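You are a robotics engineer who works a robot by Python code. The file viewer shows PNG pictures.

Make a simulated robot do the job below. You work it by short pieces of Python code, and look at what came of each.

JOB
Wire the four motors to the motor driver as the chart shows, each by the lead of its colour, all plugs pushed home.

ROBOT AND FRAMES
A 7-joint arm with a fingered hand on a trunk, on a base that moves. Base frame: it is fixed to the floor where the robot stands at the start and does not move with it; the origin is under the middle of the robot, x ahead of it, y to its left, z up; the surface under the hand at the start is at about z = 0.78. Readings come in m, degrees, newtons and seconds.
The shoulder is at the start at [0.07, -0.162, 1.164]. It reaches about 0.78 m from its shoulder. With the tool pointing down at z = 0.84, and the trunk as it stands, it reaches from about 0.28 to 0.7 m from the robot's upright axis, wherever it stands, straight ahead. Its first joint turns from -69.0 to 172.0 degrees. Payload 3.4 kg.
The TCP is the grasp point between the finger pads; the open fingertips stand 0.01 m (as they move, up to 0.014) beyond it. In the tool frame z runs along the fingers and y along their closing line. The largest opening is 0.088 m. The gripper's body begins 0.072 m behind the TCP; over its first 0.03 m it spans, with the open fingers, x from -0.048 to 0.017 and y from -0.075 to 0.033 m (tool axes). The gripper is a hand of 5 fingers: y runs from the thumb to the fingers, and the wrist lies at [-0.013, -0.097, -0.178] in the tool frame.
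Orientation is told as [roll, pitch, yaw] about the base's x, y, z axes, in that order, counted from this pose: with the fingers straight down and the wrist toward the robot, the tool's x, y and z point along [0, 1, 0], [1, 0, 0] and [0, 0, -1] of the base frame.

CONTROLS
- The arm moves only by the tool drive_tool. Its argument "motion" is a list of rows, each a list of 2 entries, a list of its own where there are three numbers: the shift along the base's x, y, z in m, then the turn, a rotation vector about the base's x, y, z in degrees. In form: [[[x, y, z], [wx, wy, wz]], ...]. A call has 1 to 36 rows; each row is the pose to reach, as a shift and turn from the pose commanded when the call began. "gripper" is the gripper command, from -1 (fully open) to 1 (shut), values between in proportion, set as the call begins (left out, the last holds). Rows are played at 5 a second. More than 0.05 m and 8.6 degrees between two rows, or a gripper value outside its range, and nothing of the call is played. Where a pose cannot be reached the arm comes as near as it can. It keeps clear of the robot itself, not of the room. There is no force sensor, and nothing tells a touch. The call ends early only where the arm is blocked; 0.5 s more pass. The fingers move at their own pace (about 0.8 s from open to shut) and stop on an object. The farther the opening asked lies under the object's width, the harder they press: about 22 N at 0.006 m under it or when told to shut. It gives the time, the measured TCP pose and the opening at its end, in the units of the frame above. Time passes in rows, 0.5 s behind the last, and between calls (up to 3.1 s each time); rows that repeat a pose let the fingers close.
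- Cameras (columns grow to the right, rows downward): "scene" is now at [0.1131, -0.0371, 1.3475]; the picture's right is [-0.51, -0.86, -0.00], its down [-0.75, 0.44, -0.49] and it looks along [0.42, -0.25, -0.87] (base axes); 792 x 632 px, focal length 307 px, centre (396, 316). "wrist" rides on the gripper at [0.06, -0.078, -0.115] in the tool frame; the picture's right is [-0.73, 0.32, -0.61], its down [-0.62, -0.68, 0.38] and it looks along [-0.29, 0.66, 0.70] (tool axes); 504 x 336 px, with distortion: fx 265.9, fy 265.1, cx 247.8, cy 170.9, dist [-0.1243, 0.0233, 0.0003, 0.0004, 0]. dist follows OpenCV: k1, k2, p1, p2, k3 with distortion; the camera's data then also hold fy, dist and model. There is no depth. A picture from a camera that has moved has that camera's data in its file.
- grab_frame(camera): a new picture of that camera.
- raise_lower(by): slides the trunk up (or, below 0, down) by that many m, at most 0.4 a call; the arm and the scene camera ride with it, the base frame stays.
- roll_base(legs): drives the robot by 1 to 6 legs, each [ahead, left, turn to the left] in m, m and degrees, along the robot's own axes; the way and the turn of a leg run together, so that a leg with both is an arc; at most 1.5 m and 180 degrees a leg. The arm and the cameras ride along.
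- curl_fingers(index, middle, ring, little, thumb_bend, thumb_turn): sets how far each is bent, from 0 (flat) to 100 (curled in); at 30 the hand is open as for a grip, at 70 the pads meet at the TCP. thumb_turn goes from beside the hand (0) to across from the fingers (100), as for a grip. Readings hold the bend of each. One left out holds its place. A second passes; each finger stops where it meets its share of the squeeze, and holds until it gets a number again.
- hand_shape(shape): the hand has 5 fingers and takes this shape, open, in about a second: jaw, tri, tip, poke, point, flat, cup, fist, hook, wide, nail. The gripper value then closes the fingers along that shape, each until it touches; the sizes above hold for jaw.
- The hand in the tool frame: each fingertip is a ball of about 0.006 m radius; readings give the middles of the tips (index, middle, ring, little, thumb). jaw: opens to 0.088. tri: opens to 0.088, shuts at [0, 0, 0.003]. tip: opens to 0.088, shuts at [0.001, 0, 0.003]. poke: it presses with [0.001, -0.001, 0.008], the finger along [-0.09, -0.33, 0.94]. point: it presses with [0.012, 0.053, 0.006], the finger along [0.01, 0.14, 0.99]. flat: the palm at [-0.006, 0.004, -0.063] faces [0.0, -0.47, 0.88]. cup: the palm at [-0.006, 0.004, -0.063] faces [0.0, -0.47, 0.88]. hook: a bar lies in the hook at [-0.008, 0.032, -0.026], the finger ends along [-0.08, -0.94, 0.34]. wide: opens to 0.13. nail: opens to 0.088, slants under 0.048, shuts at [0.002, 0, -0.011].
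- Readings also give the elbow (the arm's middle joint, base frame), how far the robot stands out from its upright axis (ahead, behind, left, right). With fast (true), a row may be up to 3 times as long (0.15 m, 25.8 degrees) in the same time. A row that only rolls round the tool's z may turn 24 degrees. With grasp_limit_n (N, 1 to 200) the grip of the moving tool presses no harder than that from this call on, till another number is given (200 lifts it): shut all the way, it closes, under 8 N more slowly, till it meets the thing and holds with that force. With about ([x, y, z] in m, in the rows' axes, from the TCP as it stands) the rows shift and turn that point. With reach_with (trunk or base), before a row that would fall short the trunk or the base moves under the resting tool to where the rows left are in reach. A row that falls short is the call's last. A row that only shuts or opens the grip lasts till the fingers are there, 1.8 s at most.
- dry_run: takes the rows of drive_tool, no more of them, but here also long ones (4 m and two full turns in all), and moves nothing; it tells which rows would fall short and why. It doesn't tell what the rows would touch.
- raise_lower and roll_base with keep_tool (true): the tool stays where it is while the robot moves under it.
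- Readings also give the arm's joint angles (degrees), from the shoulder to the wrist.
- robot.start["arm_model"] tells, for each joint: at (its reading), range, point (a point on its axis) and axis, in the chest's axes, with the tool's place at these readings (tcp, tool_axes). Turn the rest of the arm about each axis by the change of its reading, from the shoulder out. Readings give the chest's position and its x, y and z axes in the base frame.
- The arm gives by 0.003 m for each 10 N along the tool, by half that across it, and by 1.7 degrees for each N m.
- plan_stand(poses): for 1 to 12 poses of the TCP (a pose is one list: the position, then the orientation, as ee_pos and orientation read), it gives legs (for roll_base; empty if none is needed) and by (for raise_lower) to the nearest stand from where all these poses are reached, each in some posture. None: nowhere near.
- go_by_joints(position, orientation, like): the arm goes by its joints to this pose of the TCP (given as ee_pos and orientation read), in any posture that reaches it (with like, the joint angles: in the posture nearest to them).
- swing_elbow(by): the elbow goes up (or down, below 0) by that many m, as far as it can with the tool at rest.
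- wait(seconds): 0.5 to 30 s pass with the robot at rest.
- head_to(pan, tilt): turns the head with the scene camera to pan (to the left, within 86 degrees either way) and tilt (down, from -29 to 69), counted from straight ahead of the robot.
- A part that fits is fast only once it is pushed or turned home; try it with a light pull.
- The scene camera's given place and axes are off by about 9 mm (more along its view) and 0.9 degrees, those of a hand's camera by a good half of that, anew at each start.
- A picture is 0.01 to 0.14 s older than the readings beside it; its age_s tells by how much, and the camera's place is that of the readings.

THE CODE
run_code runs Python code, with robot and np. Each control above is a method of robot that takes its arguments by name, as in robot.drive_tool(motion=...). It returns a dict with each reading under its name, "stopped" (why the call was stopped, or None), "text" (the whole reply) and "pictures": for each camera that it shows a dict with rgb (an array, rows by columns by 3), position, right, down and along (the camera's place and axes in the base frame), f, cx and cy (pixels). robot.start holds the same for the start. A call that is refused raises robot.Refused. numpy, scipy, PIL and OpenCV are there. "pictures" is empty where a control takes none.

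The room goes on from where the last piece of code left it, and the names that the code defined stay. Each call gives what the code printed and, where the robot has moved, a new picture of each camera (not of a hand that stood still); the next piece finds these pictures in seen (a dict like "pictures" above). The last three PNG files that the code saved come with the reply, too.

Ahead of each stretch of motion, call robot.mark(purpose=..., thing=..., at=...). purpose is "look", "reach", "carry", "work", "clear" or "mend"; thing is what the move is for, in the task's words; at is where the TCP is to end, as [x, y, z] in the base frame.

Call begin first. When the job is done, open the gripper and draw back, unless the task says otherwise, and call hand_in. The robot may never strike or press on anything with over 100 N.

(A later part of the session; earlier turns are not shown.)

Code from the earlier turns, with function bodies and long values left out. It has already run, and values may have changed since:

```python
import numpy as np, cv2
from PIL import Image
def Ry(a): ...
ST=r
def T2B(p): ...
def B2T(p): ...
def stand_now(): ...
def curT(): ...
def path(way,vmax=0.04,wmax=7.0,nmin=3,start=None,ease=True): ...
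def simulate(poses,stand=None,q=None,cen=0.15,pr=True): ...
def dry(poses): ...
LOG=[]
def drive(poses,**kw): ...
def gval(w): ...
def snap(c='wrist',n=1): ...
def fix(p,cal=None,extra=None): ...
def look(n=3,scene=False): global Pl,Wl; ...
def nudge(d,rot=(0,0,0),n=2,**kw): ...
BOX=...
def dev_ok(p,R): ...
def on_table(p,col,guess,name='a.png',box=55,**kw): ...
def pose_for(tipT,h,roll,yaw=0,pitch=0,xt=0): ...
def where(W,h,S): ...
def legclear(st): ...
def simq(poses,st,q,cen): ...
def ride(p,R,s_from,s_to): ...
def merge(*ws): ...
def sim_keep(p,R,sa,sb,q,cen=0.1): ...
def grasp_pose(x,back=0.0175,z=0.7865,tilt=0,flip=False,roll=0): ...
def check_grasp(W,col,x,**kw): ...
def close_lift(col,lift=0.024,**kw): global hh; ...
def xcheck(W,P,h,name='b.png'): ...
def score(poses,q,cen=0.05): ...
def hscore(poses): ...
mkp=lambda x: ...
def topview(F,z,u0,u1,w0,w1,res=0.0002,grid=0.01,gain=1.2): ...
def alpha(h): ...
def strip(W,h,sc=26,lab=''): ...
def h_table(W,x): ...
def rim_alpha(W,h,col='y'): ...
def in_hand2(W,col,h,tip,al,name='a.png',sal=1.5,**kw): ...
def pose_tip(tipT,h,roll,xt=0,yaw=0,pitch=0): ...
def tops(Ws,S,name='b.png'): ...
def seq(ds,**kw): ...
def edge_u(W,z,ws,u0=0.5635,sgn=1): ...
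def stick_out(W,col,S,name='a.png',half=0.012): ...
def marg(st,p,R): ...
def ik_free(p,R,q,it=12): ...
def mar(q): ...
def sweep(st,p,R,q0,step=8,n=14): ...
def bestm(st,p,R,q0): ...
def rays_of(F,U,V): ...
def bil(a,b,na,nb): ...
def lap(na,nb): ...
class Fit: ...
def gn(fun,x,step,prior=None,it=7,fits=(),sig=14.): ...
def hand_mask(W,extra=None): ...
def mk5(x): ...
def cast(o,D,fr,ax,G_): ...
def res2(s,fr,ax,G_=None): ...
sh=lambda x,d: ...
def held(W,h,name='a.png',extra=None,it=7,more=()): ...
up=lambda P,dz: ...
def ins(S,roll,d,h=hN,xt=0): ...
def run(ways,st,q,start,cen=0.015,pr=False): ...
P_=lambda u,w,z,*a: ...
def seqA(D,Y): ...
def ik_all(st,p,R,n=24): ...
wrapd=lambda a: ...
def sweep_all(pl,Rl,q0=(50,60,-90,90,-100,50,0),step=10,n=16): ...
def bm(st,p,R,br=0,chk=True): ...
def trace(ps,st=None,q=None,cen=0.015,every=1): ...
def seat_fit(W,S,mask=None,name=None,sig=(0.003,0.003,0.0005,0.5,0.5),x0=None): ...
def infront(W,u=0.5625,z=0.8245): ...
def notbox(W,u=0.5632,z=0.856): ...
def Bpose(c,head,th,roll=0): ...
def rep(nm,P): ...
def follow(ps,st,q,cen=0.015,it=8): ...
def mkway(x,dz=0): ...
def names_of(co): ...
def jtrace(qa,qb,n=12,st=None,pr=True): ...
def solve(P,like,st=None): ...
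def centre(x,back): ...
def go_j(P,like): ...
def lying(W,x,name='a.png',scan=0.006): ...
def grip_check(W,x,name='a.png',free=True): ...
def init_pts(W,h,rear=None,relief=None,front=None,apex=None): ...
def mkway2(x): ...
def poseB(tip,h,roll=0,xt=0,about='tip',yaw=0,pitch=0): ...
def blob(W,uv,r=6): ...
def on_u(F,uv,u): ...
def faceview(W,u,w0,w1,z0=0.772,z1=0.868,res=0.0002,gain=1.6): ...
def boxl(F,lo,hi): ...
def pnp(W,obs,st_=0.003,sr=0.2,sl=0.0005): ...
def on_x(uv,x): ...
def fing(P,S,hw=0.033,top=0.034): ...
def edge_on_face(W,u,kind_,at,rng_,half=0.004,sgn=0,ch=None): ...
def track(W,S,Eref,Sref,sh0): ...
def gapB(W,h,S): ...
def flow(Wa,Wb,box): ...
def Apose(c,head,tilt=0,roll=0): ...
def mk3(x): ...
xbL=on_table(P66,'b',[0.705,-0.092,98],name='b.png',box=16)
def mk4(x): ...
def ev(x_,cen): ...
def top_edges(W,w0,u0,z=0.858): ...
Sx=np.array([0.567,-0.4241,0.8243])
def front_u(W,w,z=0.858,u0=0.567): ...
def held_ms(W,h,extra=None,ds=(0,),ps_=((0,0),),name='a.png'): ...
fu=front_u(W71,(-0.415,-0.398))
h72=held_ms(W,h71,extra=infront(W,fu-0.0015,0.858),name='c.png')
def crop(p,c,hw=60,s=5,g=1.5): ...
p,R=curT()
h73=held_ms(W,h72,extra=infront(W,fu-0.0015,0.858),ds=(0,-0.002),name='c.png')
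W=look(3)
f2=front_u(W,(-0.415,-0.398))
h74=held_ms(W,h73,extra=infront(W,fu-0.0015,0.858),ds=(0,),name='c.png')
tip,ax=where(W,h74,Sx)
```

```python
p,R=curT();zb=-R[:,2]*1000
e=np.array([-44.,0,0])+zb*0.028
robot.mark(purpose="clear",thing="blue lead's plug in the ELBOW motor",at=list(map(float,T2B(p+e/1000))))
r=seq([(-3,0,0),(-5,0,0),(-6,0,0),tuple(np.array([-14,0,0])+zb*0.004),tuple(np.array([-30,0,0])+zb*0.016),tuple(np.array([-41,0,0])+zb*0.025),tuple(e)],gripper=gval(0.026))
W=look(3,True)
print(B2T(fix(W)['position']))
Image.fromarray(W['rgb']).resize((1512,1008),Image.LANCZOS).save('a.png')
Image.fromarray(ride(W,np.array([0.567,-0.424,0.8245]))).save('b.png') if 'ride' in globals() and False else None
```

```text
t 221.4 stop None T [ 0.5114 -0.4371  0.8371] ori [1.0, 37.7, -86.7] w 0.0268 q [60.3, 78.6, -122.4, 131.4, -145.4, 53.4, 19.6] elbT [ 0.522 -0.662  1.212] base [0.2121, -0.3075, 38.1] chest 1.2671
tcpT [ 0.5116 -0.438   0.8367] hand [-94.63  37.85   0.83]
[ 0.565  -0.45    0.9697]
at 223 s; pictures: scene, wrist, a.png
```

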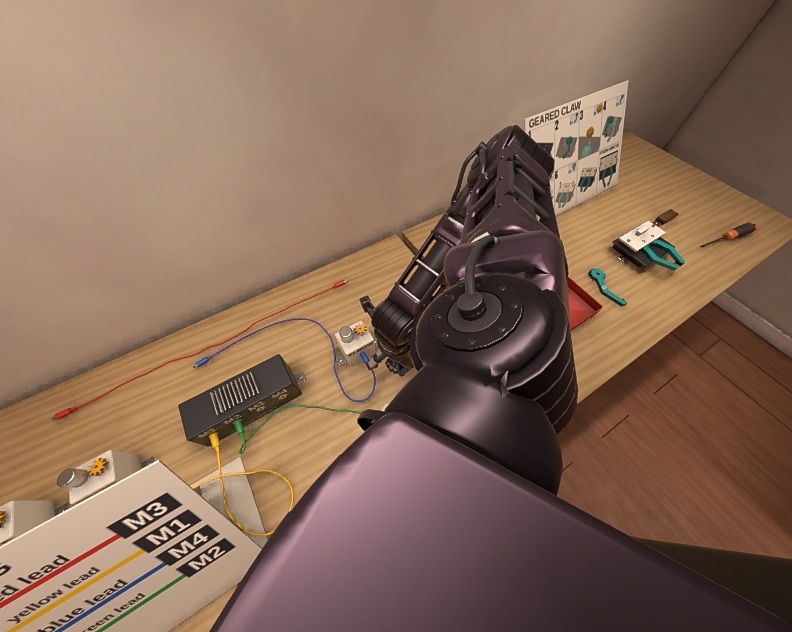

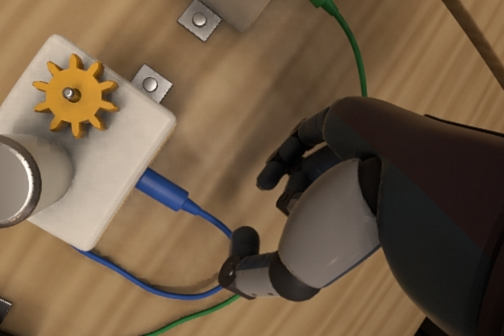

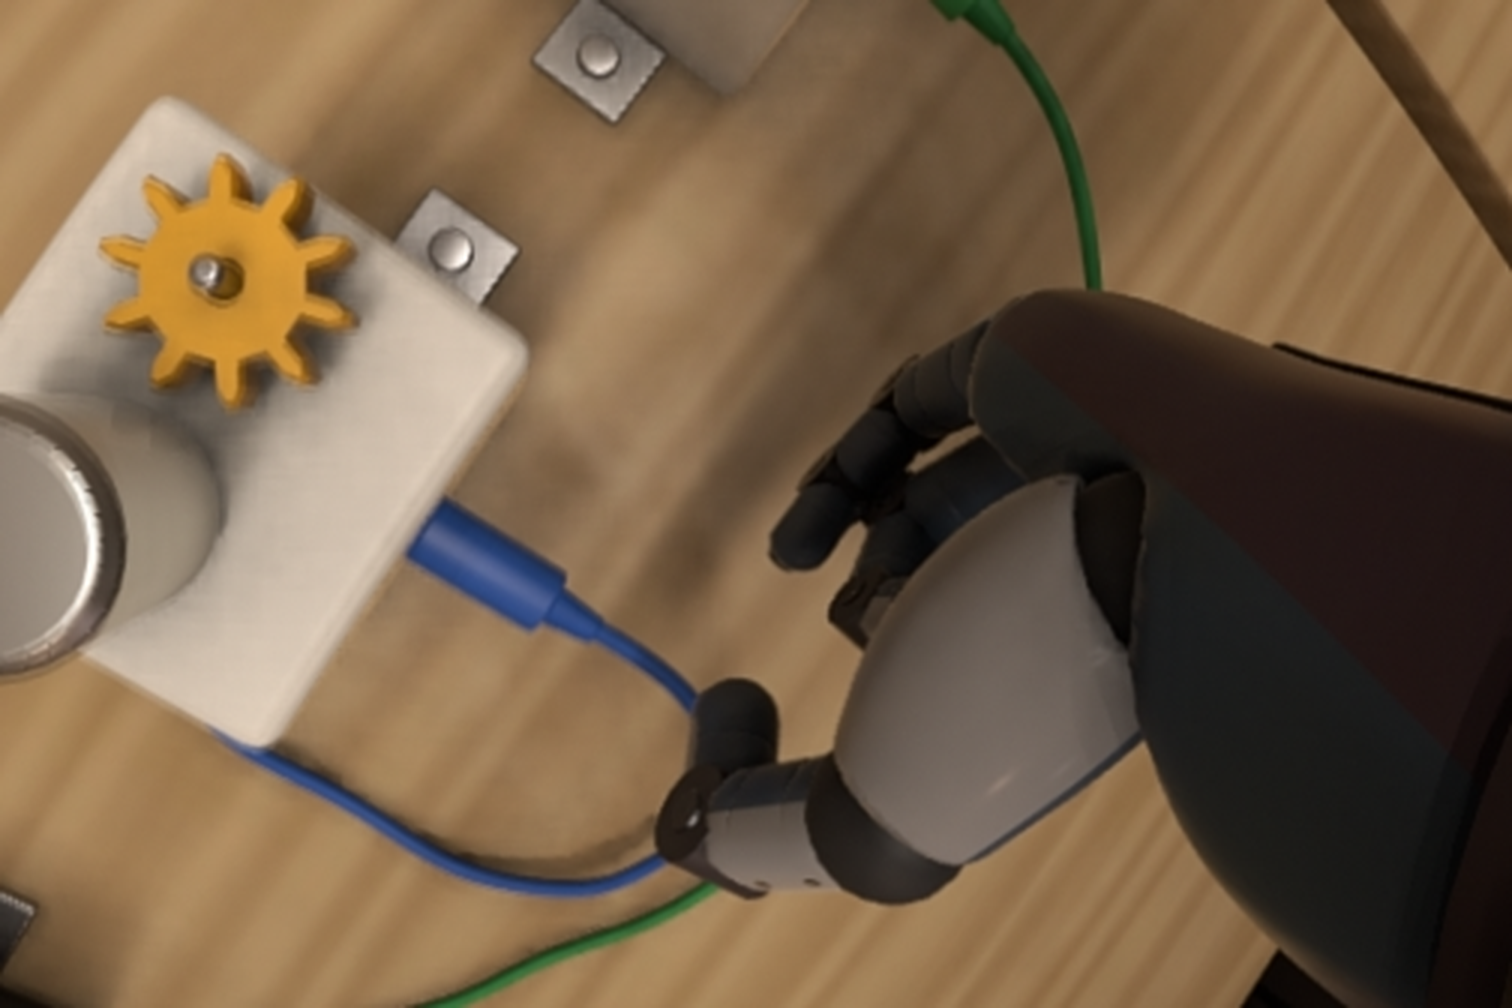

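```python
WEL=W
Image.fromarray(stick_out(W,'blue',[0.567,-0.424,0.8245])).save('a.png')
x=seat_fit(W,[0.567,-0.424,0.8245],mask=infront(W,0.5655),name='b.png')
print(front_u(W,(-0.415,-0.398),z=0.855),front_u(W,(-0.45,-0.435),z=0.855))
```

```text
front-S mm [ 0.7 -0.3 -0.3] yaw 0.5 pitch 0.4 sd [0.1 0.1 0.4] rms 1.63
0.5678339803038793 0.5676895583195862
at 223 s; pictures: a.png, b.png
```

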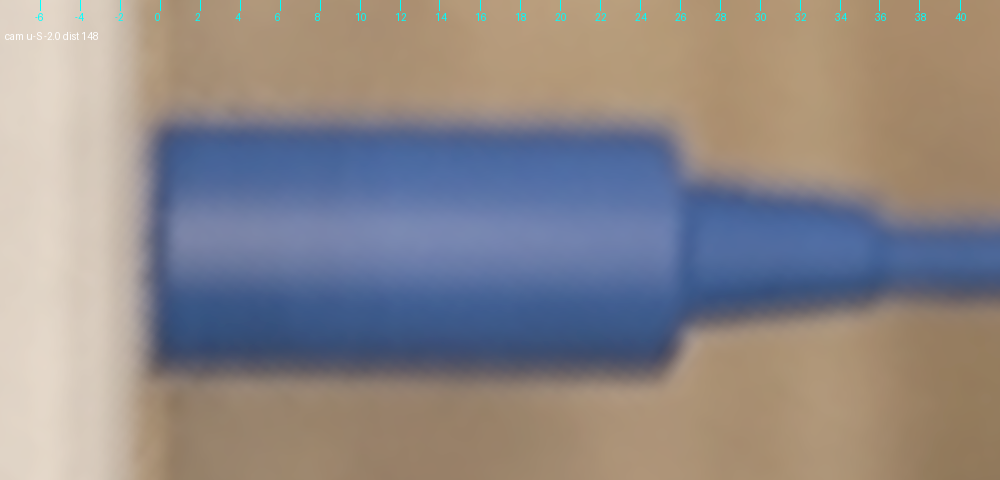

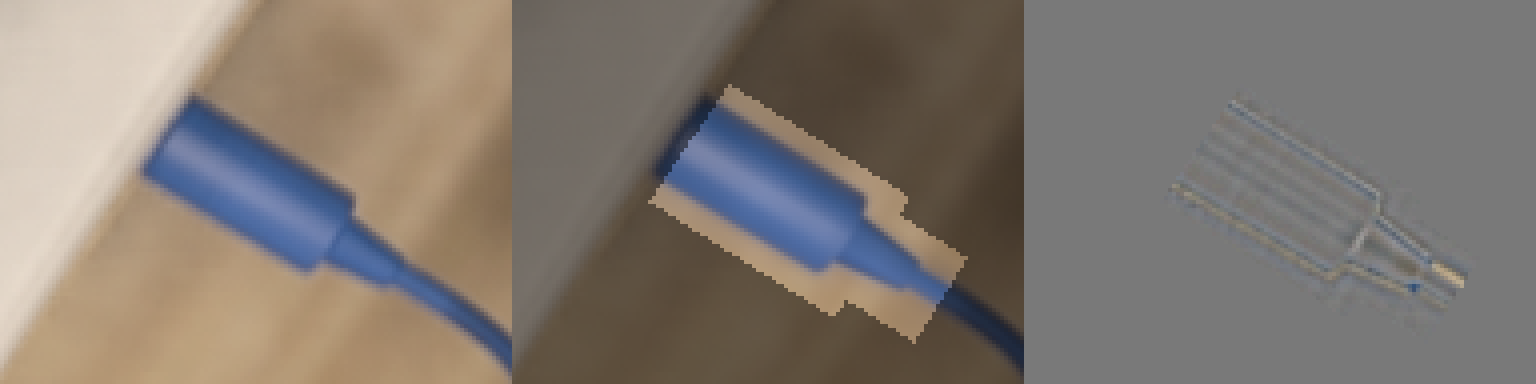

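```python
BOX['pEL']=([0.529,-0.430,0.818],[0.567,-0.418,0.831])
P=snap('scene',4);F=fix(P)
Image.fromarray(topview(F,0.783,0.36,0.89,-0.62,0.26,res=0.0006,grid=0.05)).save('a.png')
xbL=on_table(P,'blue',(0.71,-0.10,100),name='b.png',box=30)
xbL=lying(P,xbL,name='c.png') if False else xbL
print(ST['joint angles'],stand_now())
```

```text
Traceback (most recent call last):
  File "code185", line 4, in <module>
    xbL=on_table(P,'blue',(0.71,-0.10,100),name='b.png',box=30)
  File "code33", line 36, in on_table
    F=fix(p);x,E,rms=fitplug(F,col,mk_table,np.array(guess,float),[0.01,0.01,15],**kw);c=proj(F,mk_table(x)[0]-0.01*mk_table(x)[1])
                     ~~~~~~~^^^^^^^^^^^^^^^^^^^^^^^^^^^^^^^^^^^^^^^^^^^^^^^^^^^^^^^^^^
  File "code38", line 24, in fitplug
    C=chan(p,col);x=np.r_[x0,0.4];x0=x.copy();sig=np.r_[sig,bsig]
  File "code33", line 5, in chan
    return {'y':(0.5*(R_+G_)-B_)/S,'r':(R_-0.5*(G_+B_))/S,'g':(G_-0.5*(R_+B_))/S,'b':(B_-0.5*(R_+G_))/S}[col]
           ~~~~~~~~~~~~~~~~~~~~~~~~~~~~~~~~~~~~~~~~~~~~~~~~~~~~~~~~~~~~~~~~~~~~~~~~~~~~~~~~~~~~~~~~~~~~~^^^^^
KeyError: 'blue'
at 227 s; pictures: a.png
```

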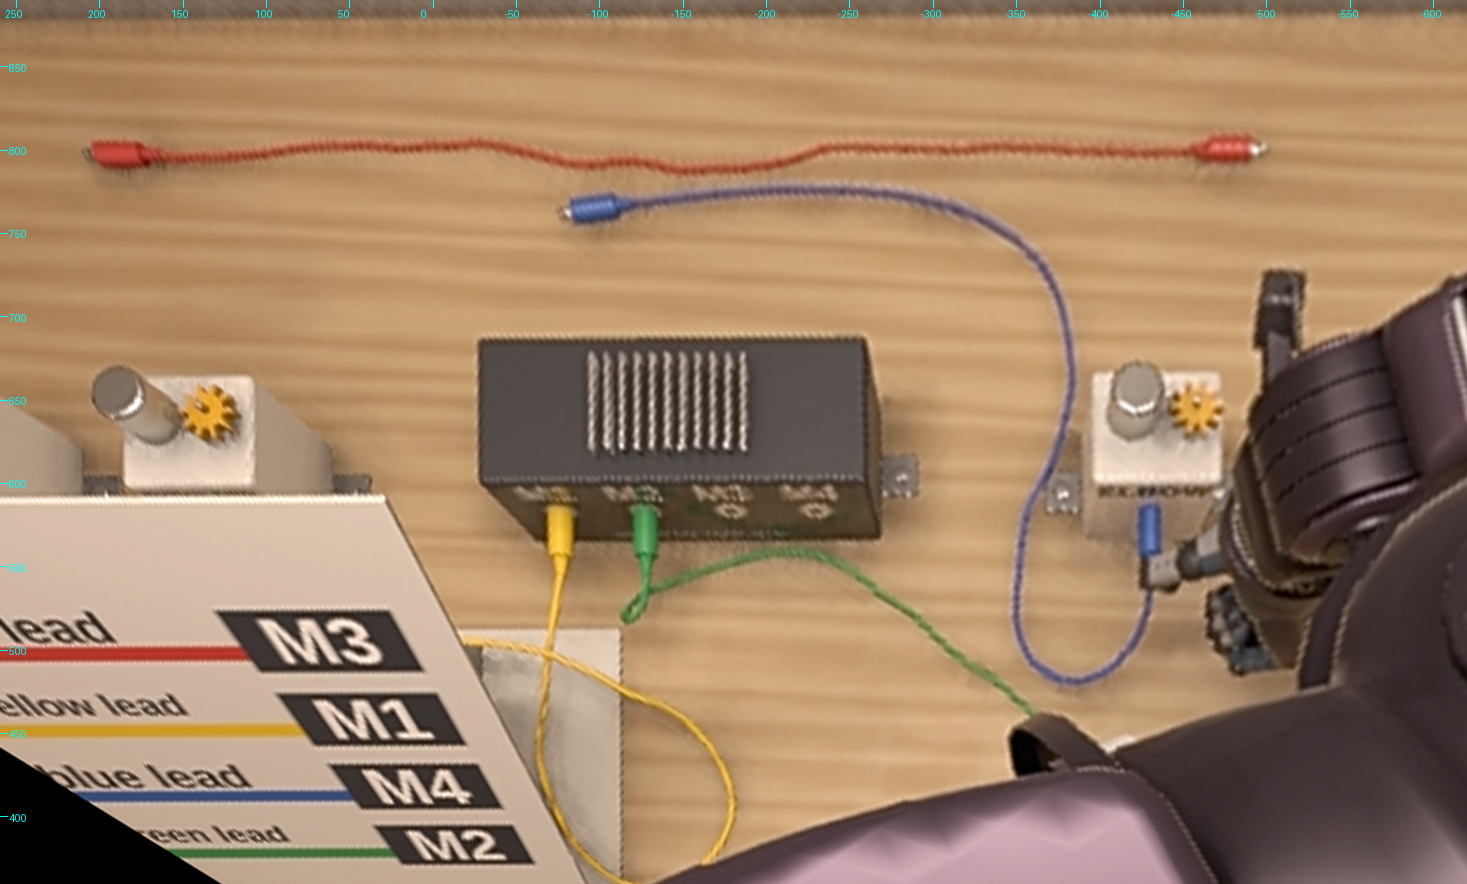

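```python
xbL=on_table(P,'b',(0.763,-0.083,97),name='b.png',box=30)
G=Apose(centre(xbL,0.0185),xbL[2],6,0);print(G[0],dev_ok(*G))
p,R=curT()
way=[P_(0.505,-0.43,0.89,-85,33,2),P_(0.56,-0.33,0.945,-50,20,3),P_(0.68,-0.19,0.93,-10,6,5),up(G,0.075),up(G,0.05)]
ps=path(way,vmax=0.045,wmax=8);q1=trace(ps,cen=0.03,every=2);dry(ps)
print(len(ps))
# the carry
h0=np.array([0.002,-0.001,-0.0112,0.0185,0,-6])
S4=np.array([0.564,-0.2361,0.8245])
for roll in (20,30,38,45,50):
    Ph=pose_for(S4+[0.0085,0,0],h0,roll);print(roll,dev_ok(*Ph),bm(stand_now(),*Ph,br=1), bm(stand_now(),*pose_for(S4-[0.04,0,0],h0,roll),br=1))
```

```text
edge bias 0.20 plug [ 0.7611 -0.0866 98.3817] rms 0.14 30
[ 0.7649 -0.1056  0.7752] {'chart': 0.186, 'table': -0.001, 'wall': 0.095, 'dev': 0.036}
0 [ 0.508 -0.436  0.86 ] [58, 81, -117, 136, -143, 59, 15] m8 e0.000 arm ch298 dev143 self127 | hand ch308 dev35 tab67 wall315
2 [ 0.509 -0.416  0.91 ] [61, 80, -108, 144, -135, 76, 3] m0 e0.005 arm ch269 dev188 self119 | hand ch274 dev58 tab120 wall321
4 [ 0.531 -0.376  0.935] [83, 68, -121, 144, -127, 81, -1] m0 e0.009 arm ch228 dev209 self117 | hand ch221 dev51 tab148 wall313
6 [ 0.56  -0.331  0.945] [95, 53, -129, 137, -120, 81, -8] m0 e0.000 arm ch185 dev220 self101 | hand ch173 dev62 tab160 wall297
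8 [ 0.594 -0.285  0.943] [97, 44, -130, 128, -122, 78, -18] m3 e0.000 arm ch152 dev225 self89 | hand ch139 dev88 tab160 wall262
10 [ 0.637 -0.236  0.938] [97, 36, -130, 117, -125, 74, -32] m7 e0.000 arm ch128 dev212 self79 | hand ch126 dev80 tab157 wall218
12 [ 0.682 -0.187  0.929] [94, 30, -128, 104, -128, 68, -47] m13 e0.000 arm ch121 dev196 self71 | hand ch131 dev75 tab150 wall173
14 [ 0.741 -0.128  0.894] [85, 22, -123, 79, -131, 55, -65] m24 e0.000 arm ch139 dev156 self59 | hand ch149 dev79 tab116 wall116
16 [ 0.765 -0.106  0.84 ] [74, 17, -120, 60, -136, 44, -76] m27 e0.000 arm ch152 dev103 self48 | hand ch168 dev78 tab64 wall95
17 [ 0.765 -0.106  0.825] [71, 16, -118, 56, -137, 43, -77] m27 e0.000 arm ch151 dev89 self45 | hand ch170 dev74 tab49 wall95
dry: would fall short: row 3, 4 (row 3: joint 4 at its end (1 is at the shoulder); short by 0.005 m and 1.0 degrees; another posture of the arm reaches the last pose; with reach_with the robot looks for a place from which the rows are in reach)
18
20 {'chart': 0.062, 'table': 0.028, 'wall': 0.288, 'dev': 0.008} (np.float64(13.855494821313613), array([  79.3246,   20.2055, -133.1445,  103.5218, -109.2433,   65.5199,   37.042 ])) (np.float64(12.664495829548244), array([  77.0918,   16.7111, -133.0065,  109.4202, -112.6644,   68.3355,   47.3936]))
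30 {'chart': 0.091, 'table': 0.025, 'wall': 0.288, 'dev': 0.008} (np.float64(15.302379227844312), array([  77.7794,   27.2489, -131.6976,  109.1798, -121.1905,   60.1868,   41.1228])) (np.float64(15.067629257611372), array([  75.16  ,   23.6286, -131.9324,  115.1595, -126.0151,   64.6218,   51.7007]))
38 {'chart': 0.116, 'table': 0.022, 'wall': 0.288, 'dev': 0.008} (np.float64(20.534916459098625), array([  70.288 ,   36.1368, -122.8167,  112.4429, -131.8809,   60.4651,   38.838 ])) (np.float64(16.09397175557916), array([  72.6182,   29.3377, -130.906 ,  118.5005, -137.1463,   61.5725,   54.1403]))
45 {'chart': 0.138, 'table': 0.02, 'wall': 0.288, 'dev': 0.008} (np.float64(24.323784667892028), array([  67.579 ,   40.6425, -121.4174,  114.3085, -139.6762,   55.1989,   40.1277])) (np.float64(17.417962254749284), array([  64.1348,   37.5905, -122.299 ,  120.4175, -146.582 ,   61.8563,   49.4993]))
50 {'chart': 0.154, 'table': 0.018, 'wall': 0.288, 'dev': 0.008} (np.float64(19.823162986488), array([  47.4898,   47.8521,  -96.8155,  115.0497, -144.1768,   59.7872,   26.1535])) (np.float64(12.065433173353824), array([  43.4272,   45.5854,  -98.1814,  121.1736, -151.9346,   65.8016,   33.8707]))
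at 229 s; pictures: scene, wrist, b.png
```

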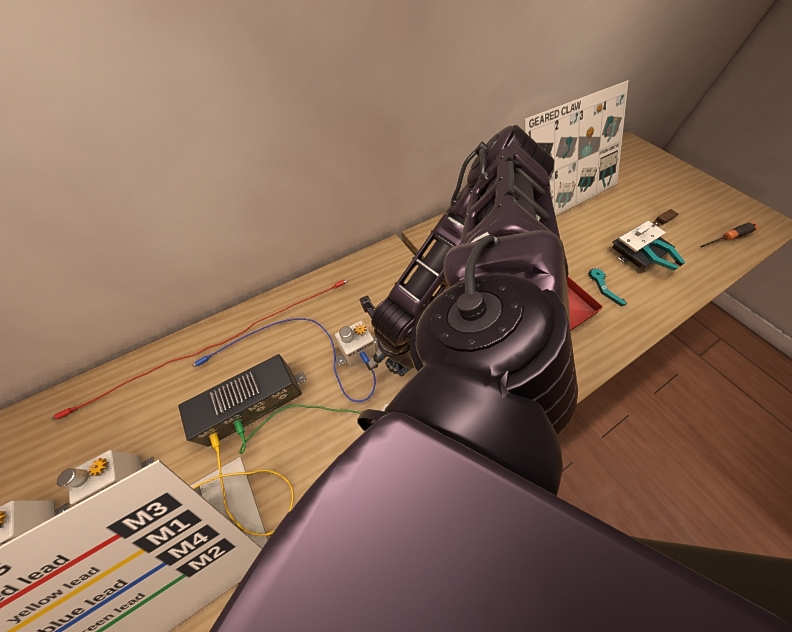

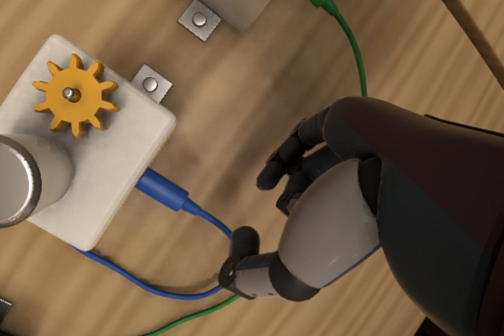

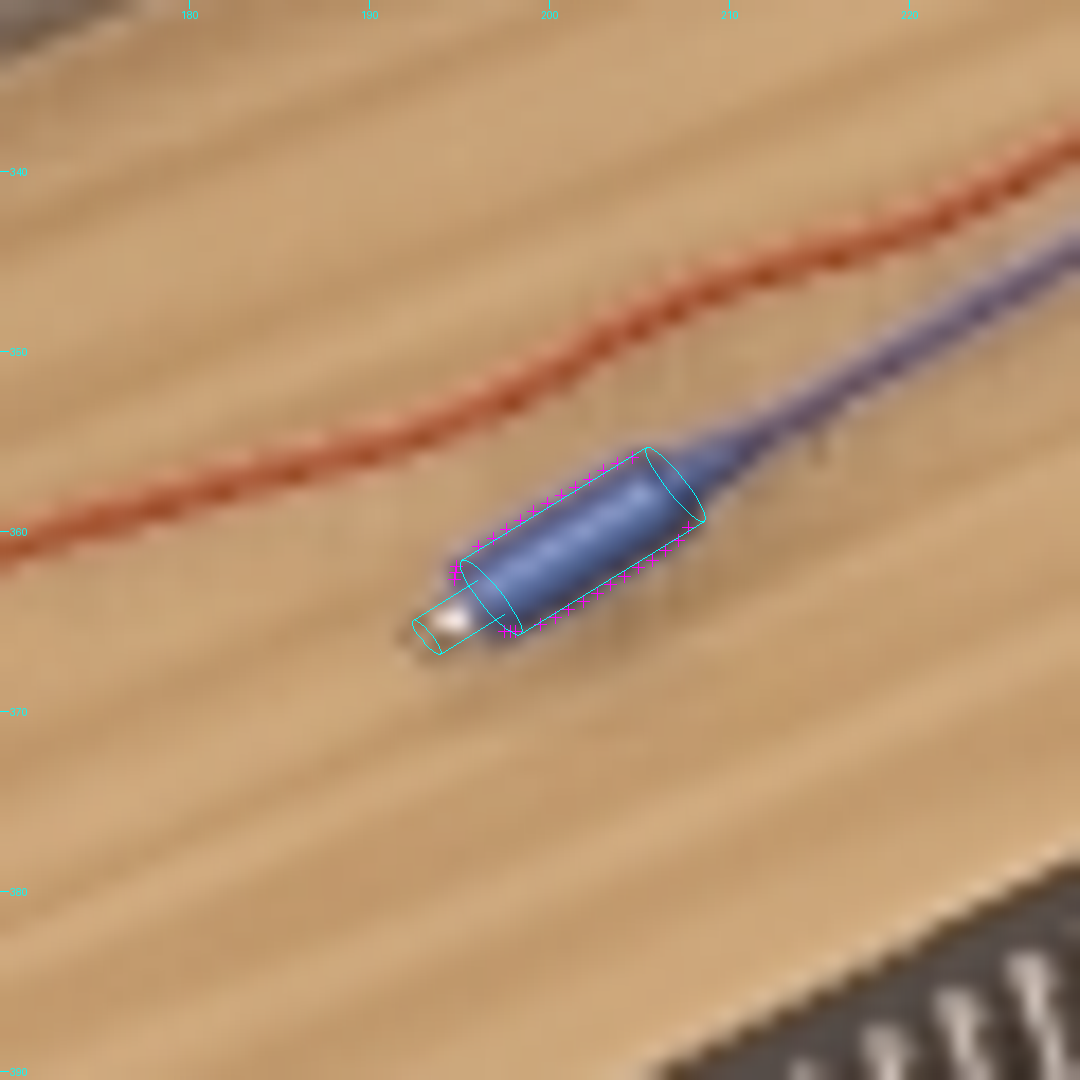

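```python
way=[P_(0.518,-0.42,0.868,-88,36,2),P_(0.555,-0.345,0.90,-66,29,3),P_(0.62,-0.28,0.915,-40,18,4),P_(0.70,-0.18,0.905,-10,6,5),up(G,0.072),up(G,0.05)]
ps=path(way,vmax=0.045,wmax=8);q1=trace(ps,cen=0.03,every=1);dry(ps)
print(len(ps))
```

```text
0 [ 0.515 -0.428  0.857] [59, 80, -116, 134, -142, 58, 14] m10 e0.000 arm ch293 dev137 self126 | hand ch303 dev25 tab64 wall309
1 [ 0.524 -0.406  0.878] [60, 77, -111, 137, -136, 66, 8] m7 e0.000 arm ch268 dev153 self124 | hand ch278 dev32 tab86 wall302
2 [ 0.535 -0.381  0.889] [63, 72, -108, 136, -132, 72, 3] m8 e0.000 arm ch241 dev161 self121 | hand ch251 dev26 tab98 wall294
3 [ 0.548 -0.356  0.897] [67, 67, -107, 134, -128, 77, -3] m4 e0.000 arm ch216 dev166 self116 | hand ch226 dev16 tab107 wall286
4 [ 0.562 -0.336  0.903] [72, 62, -109, 131, -126, 79, -8] m2 e0.000 arm ch195 dev173 self110 | hand ch205 dev23 tab114 wall279
5 [ 0.578 -0.319  0.908] [77, 57, -112, 128, -124, 80, -13] m1 e0.000 arm ch180 dev181 self105 | hand ch188 dev41 tab121 wall273
6 [ 0.596 -0.303  0.913] [81, 53, -115, 124, -123, 80, -18] m1 e0.000 arm ch168 dev189 self100 | hand ch176 dev54 tab126 wall260
7 [ 0.614 -0.286  0.915] [85, 49, -118, 120, -123, 79, -24] m2 e0.000 arm ch157 dev197 self95 | hand ch165 dev61 tab130 wall241
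8 [ 0.631 -0.267  0.915] [87, 44, -120, 116, -123, 77, -30] m4 e0.000 arm ch146 dev199 self90 | hand ch156 dev56 tab131 wall223
9 [ 0.649 -0.245  0.914] [88, 40, -122, 112, -125, 75, -35] m6 e0.000 arm ch136 dev192 self84 | hand ch146 dev61 tab131 wall206
10 [ 0.666 -0.222  0.911] [88, 36, -123, 107, -127, 73, -41] m8 e0.000 arm ch128 dev185 self79 | hand ch138 dev57 tab130 wall189
11 [ 0.685 -0.199  0.908] [88, 33, -123, 101, -129, 70, -47] m11 e0.000 arm ch124 dev178 self74 | hand ch134 dev57 tab128 wall170
12 [ 0.705 -0.174  0.903] [87, 29, -123, 94, -131, 66, -54] m15 e0.000 arm ch125 dev170 self69 | hand ch135 dev61 tab125 wall150
13 [ 0.735 -0.14   0.888] [83, 24, -121, 81, -132, 59, -64] m22 e0.000 arm ch136 dev152 self62 | hand ch146 dev71 tab110 wall122
14 [ 0.76  -0.111  0.863] [78, 19, -119, 67, -133, 50, -73] m28 e0.000 arm ch152 dev127 self53 | hand ch162 dev82 tab86 wall99
15 [ 0.765 -0.106  0.84 ] [74, 17, -118, 60, -137, 45, -76] m27 e0.000 arm ch152 dev103 self48 | hand ch168 dev78 tab64 wall95
16 [ 0.765 -0.106  0.825] [71, 16, -117, 56, -138, 43, -78] m26 e0.000 arm ch151 dev89 self45 | hand ch170 dev74 tab49 wall95
dry: every row is in reach
17
at 229 s; pictures: scene, wrist
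```

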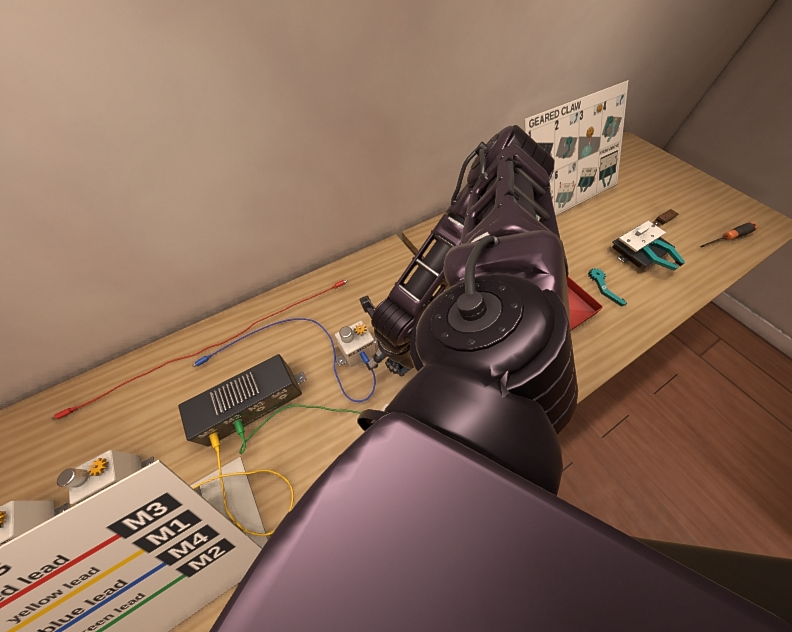

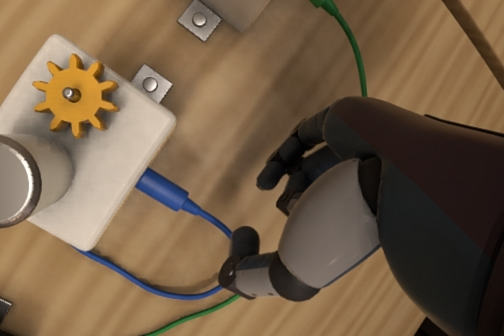

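```python
way=[P_(0.513,-0.415,0.868,-89,37,2),P_(0.548,-0.33,0.90,-68,33,3),P_(0.62,-0.262,0.912,-42,22,4),P_(0.70,-0.175,0.903,-12,8,5),up(G,0.072),up(G,0.05)]
ps=path(way,vmax=0.045,wmax=8);o=simulate(ps,cen=0.03);t=dry(ps)
if 'every row' in t and o[3]['h_dev']>0.018:
    robot.mark(purpose="reach",thing="blue lead's other plug",at=list(map(float,T2B(G[0]))))
    drive(ps,gripper=gval(0.0235))
    W=look(3);xbL=on_table(W,'b',xbL,name='a.png');xbL=lying(W,xbL,name='b.png')
```

```text
sim n 17 err 0.0000 marg 3 {'a_chart': 0.126, 'a_table': 0.171, 'a_wall': 0.176, 'a_dev': 0.089, 'a_self': 0.045, 'h_chart': 0.136, 'h_table': 0.049, 'h_wall': 0.095, 'h_dev': 0.02} q [  71.   16. -116.   56. -138.   43.  -78.]
dry: every row is in reach
t 233.6 stop None T [ 0.7644 -0.1059  0.8258] ori [5.9, 0.2, 15.6] w 0.0232 q [74.7, 14.3, -125.0, 57.4, -133.7, 41.2, -73.1] elbT [ 0.593 -0.338  1.166] base [0.2121, -0.3075, 38.1] chest 1.2638
tcpT [ 0.765  -0.1059  0.8262] hand [8.28 0.18 5.85]
edge bias 0.21 plug [ 0.765  -0.0844 98.2006] rms 0.05 30
lying [ 0.7649 -0.0838 98.054 ] rms 1.31
at 234 s; pictures: scene, wrist, a.png, b.png
```

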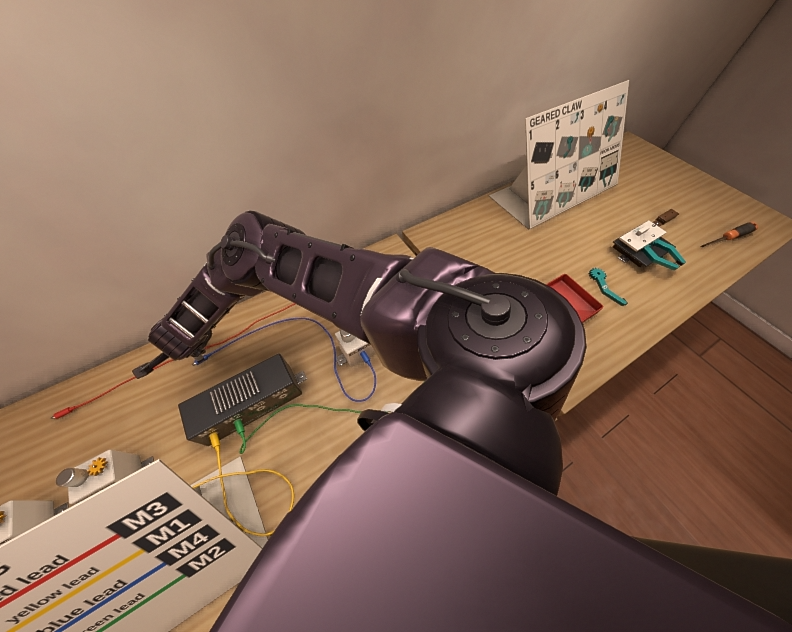

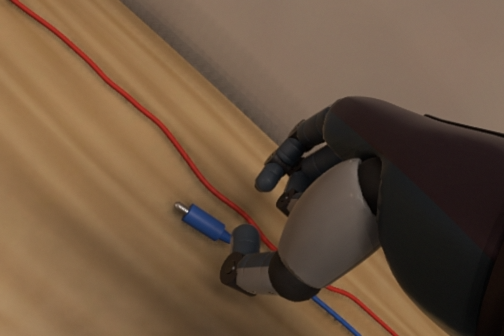

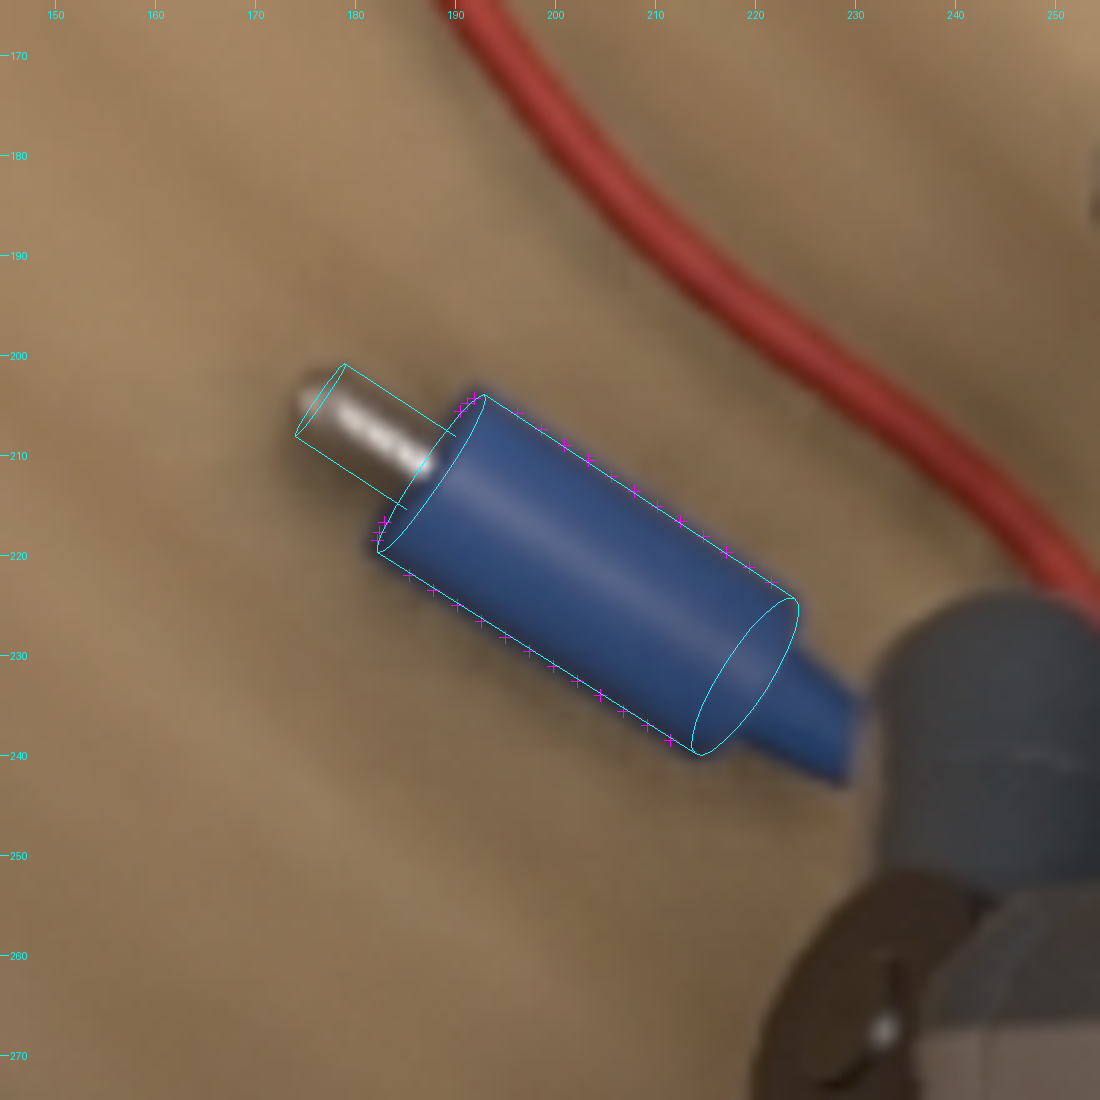

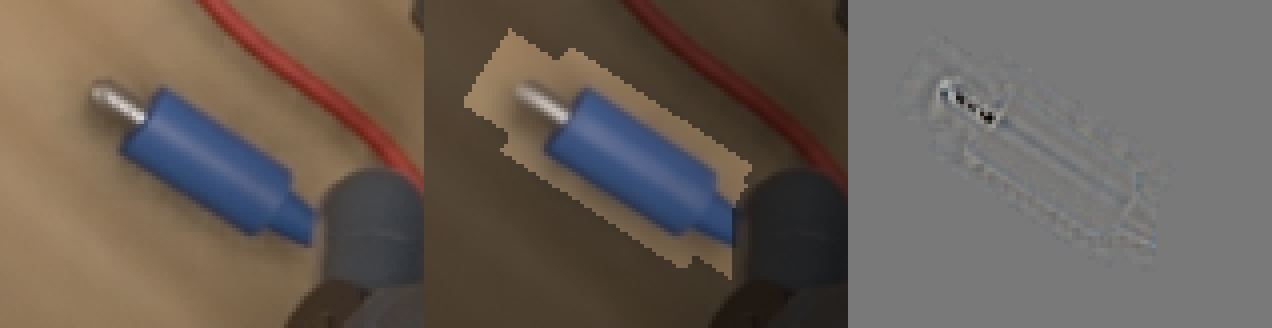

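```python
G=Apose(centre(xbL,0.019),xbL[2],6,0)
ps=path([up(G,0.02),up(G,0.001)],vmax=0.02,nmin=4);drive(ps)
W=look(3);xbL=grip_check(W,xbL)
```

```text
t 234.9 stop None T [ 0.7686 -0.1012  0.7752] ori [6.3, 0.0, 15.8] w 0.0233 q [64.2, 7.7, -120.8, 37.3, -132.6, 33.4, -81.2] elbT [ 0.559 -0.315  1.119] base [0.2121, -0.3075, 38.1] chest 1.2664
tcpT [ 0.7682 -0.103   0.7772] hand [ 8.27 -0.07  6.12]
lying [ 0.7657 -0.0845 98.0944] rms 1.35
axis - mid of tips (T mm) [ 0.1  0.  -1.7] front dist 18.2 skew 0.2
free [ 0.7658 -0.0845  0.7859 97.9646  0.0645]
axis - mid of tips (T mm) [ 0.2  0.  -1.9] front dist 18.1 skew 0.3
at 235 s; pictures: scene, wrist, a.png
```

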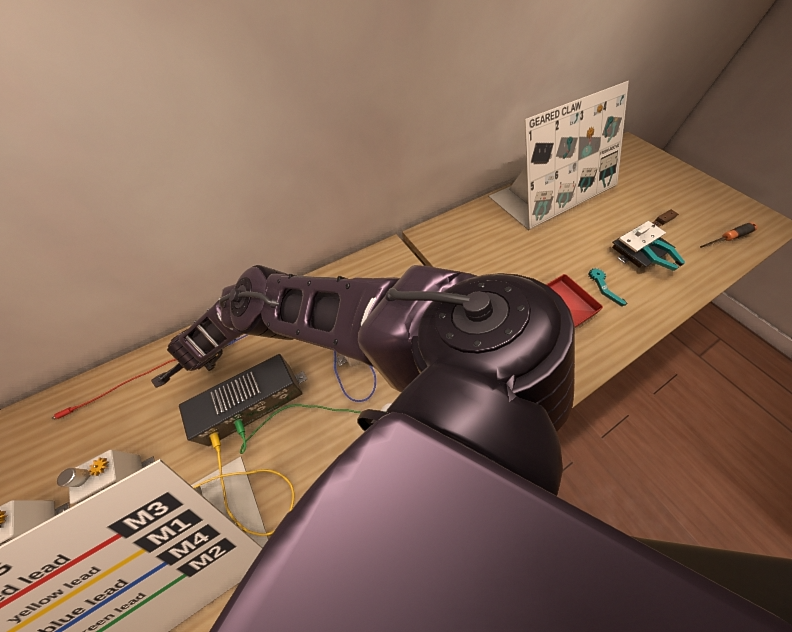

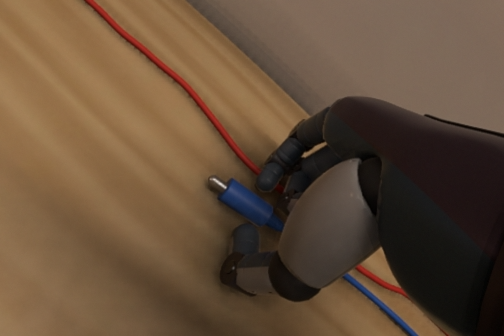

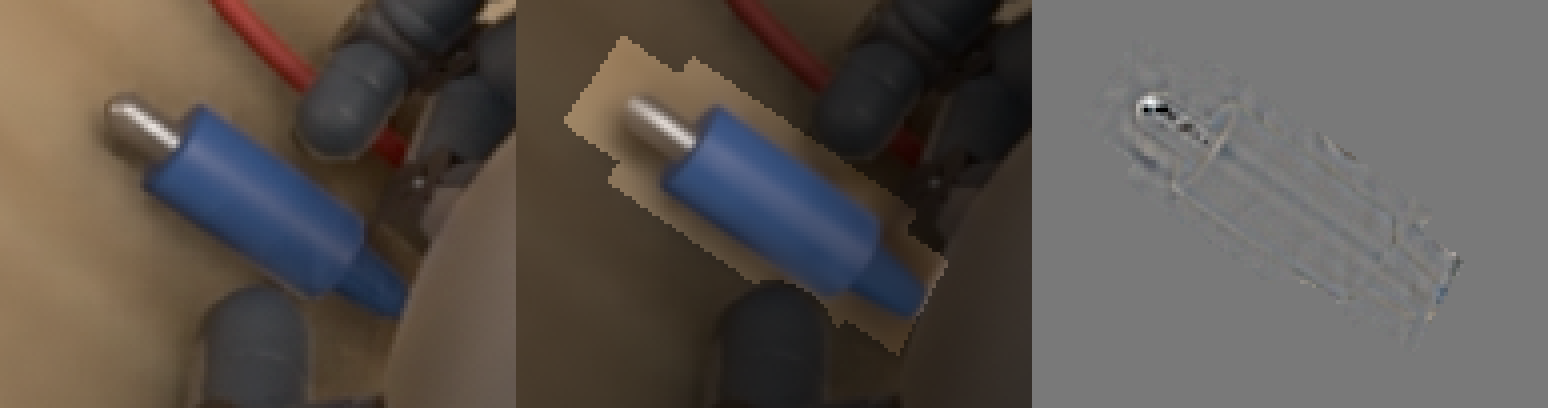

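```python
nudge([0,0,-0.0016],n=1,gripper=1.0,grasp_limit_n=5)
robot.mark(purpose="carry",thing="blue lead's other plug",at=list(map(float,T2B([0.50,-0.231,0.823]))))
nudge([0,0,0.024],n=3)
W=look(3);print(ST['fingertips'])
hb=held(W,[0.002,-0.001,-0.0112,0.018,0,-6],name='a.png')
```

```text
t 235.6 stop None T [ 0.7707 -0.1013  0.7755] ori [6.2, -0.4, 15.6] w 0.0157 q [63.9, 7.3, -120.8, 36.2, -132.3, 33.0, -81.6] elbT [ 0.56  -0.313  1.118] base [0.2121, -0.3075, 38.1] chest 1.2664
t 237.0 stop None T [ 0.7691 -0.1017  0.7998] ori [6.3, -0.3, 15.7] w 0.0055 q [68.4, 11.3, -120.9, 46.9, -134.9, 37.6, -77.6] elbT [ 0.577 -0.326  1.14 ] base [0.2121, -0.3075, 38.1] chest 1.2663
tcpT [ 0.7692 -0.1021  0.7994] hand [ 8.23 -0.11  6.16]
[[0.004, 0.0063, -0.0103], [-0.0067, -0.0026, -0.0443], [-0.0206, -0.006, -0.0496], [-0.03, -0.007, -0.0557], [0.0017, -0.0136, -0.0106]]
held [  2.9  -1.1 -10.4  16.3] [ 3.  -8.3] sd [0.2 0.3 0.4 0.3] [0.8 1.1] mid [  2.8  -3.6 -10.5] rms 2.36 tip [27.3  0.2 -6.8] alpha 8.0
at 237 s; pictures: scene, wrist, a.png
```

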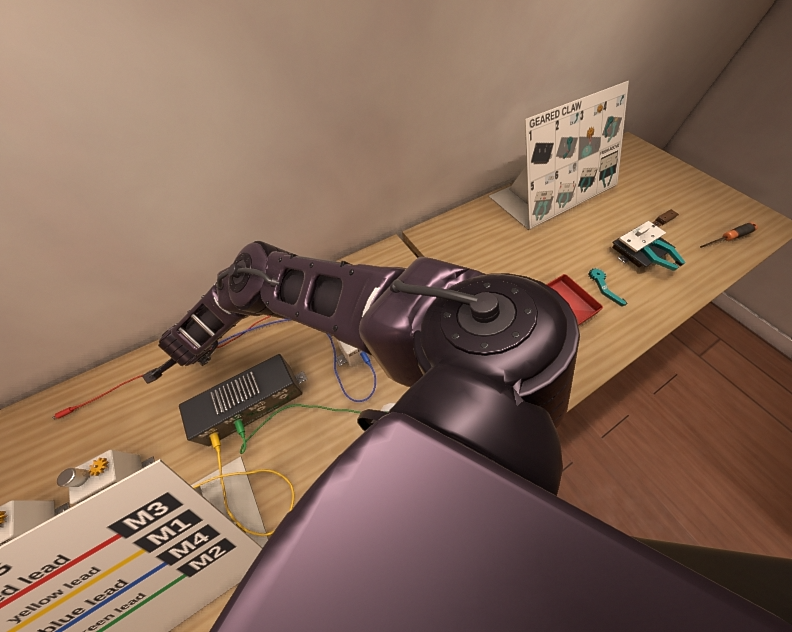

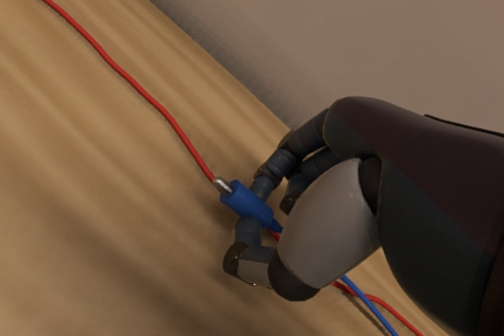

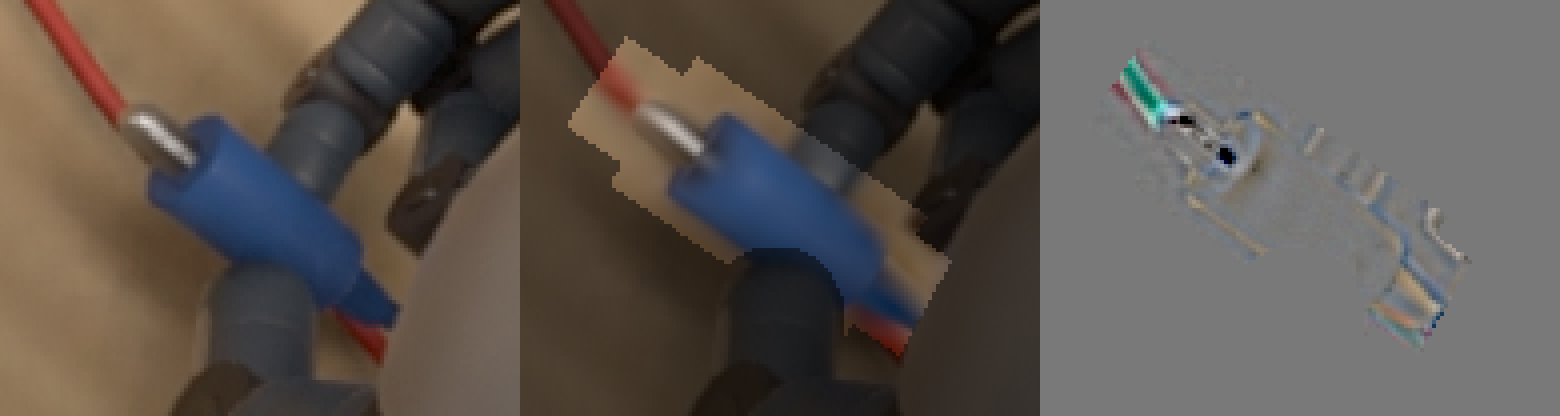

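```python
W=look(4);print(ST['fingertips'],ST['gripper_width'])
hb=held_ms(W,[0.0028,-0.003,-0.0105,0.017,0,0],ds=(0,),ps_=((0,0),(0,6),(0,12),(3,18),(-3,8)),name='a.png')
Image.fromarray(crop(W,(250,205),55,9)).save('b.png')
```

```text
tcpT [ 0.7692 -0.1021  0.7994] hand [ 8.23 -0.11  6.16]
[[0.004, 0.0063, -0.0103], [-0.0067, -0.0026, -0.0443], [-0.0206, -0.006, -0.0496], [-0.03, -0.007, -0.0557], [0.0017, -0.0136, -0.0106]] 0.0055
  277.3 [  2.9  -2.1 -10.6  16.6] [-3.8  5. ]
  255.6 [  2.8  -2.9 -11.7  17.3] [-5.8  7.7]
  366.4 [ 2.9 -2.7 -9.6 17. ] [-3.1 11.9]
  588.4 [ 2.9 -2.6 -9.  15.6] [ 6.3 11.6]
  253.0 [  2.8  -2.8 -11.6  17.3] [-6.1  8. ]
at 237 s; pictures: a.png, b.png
```

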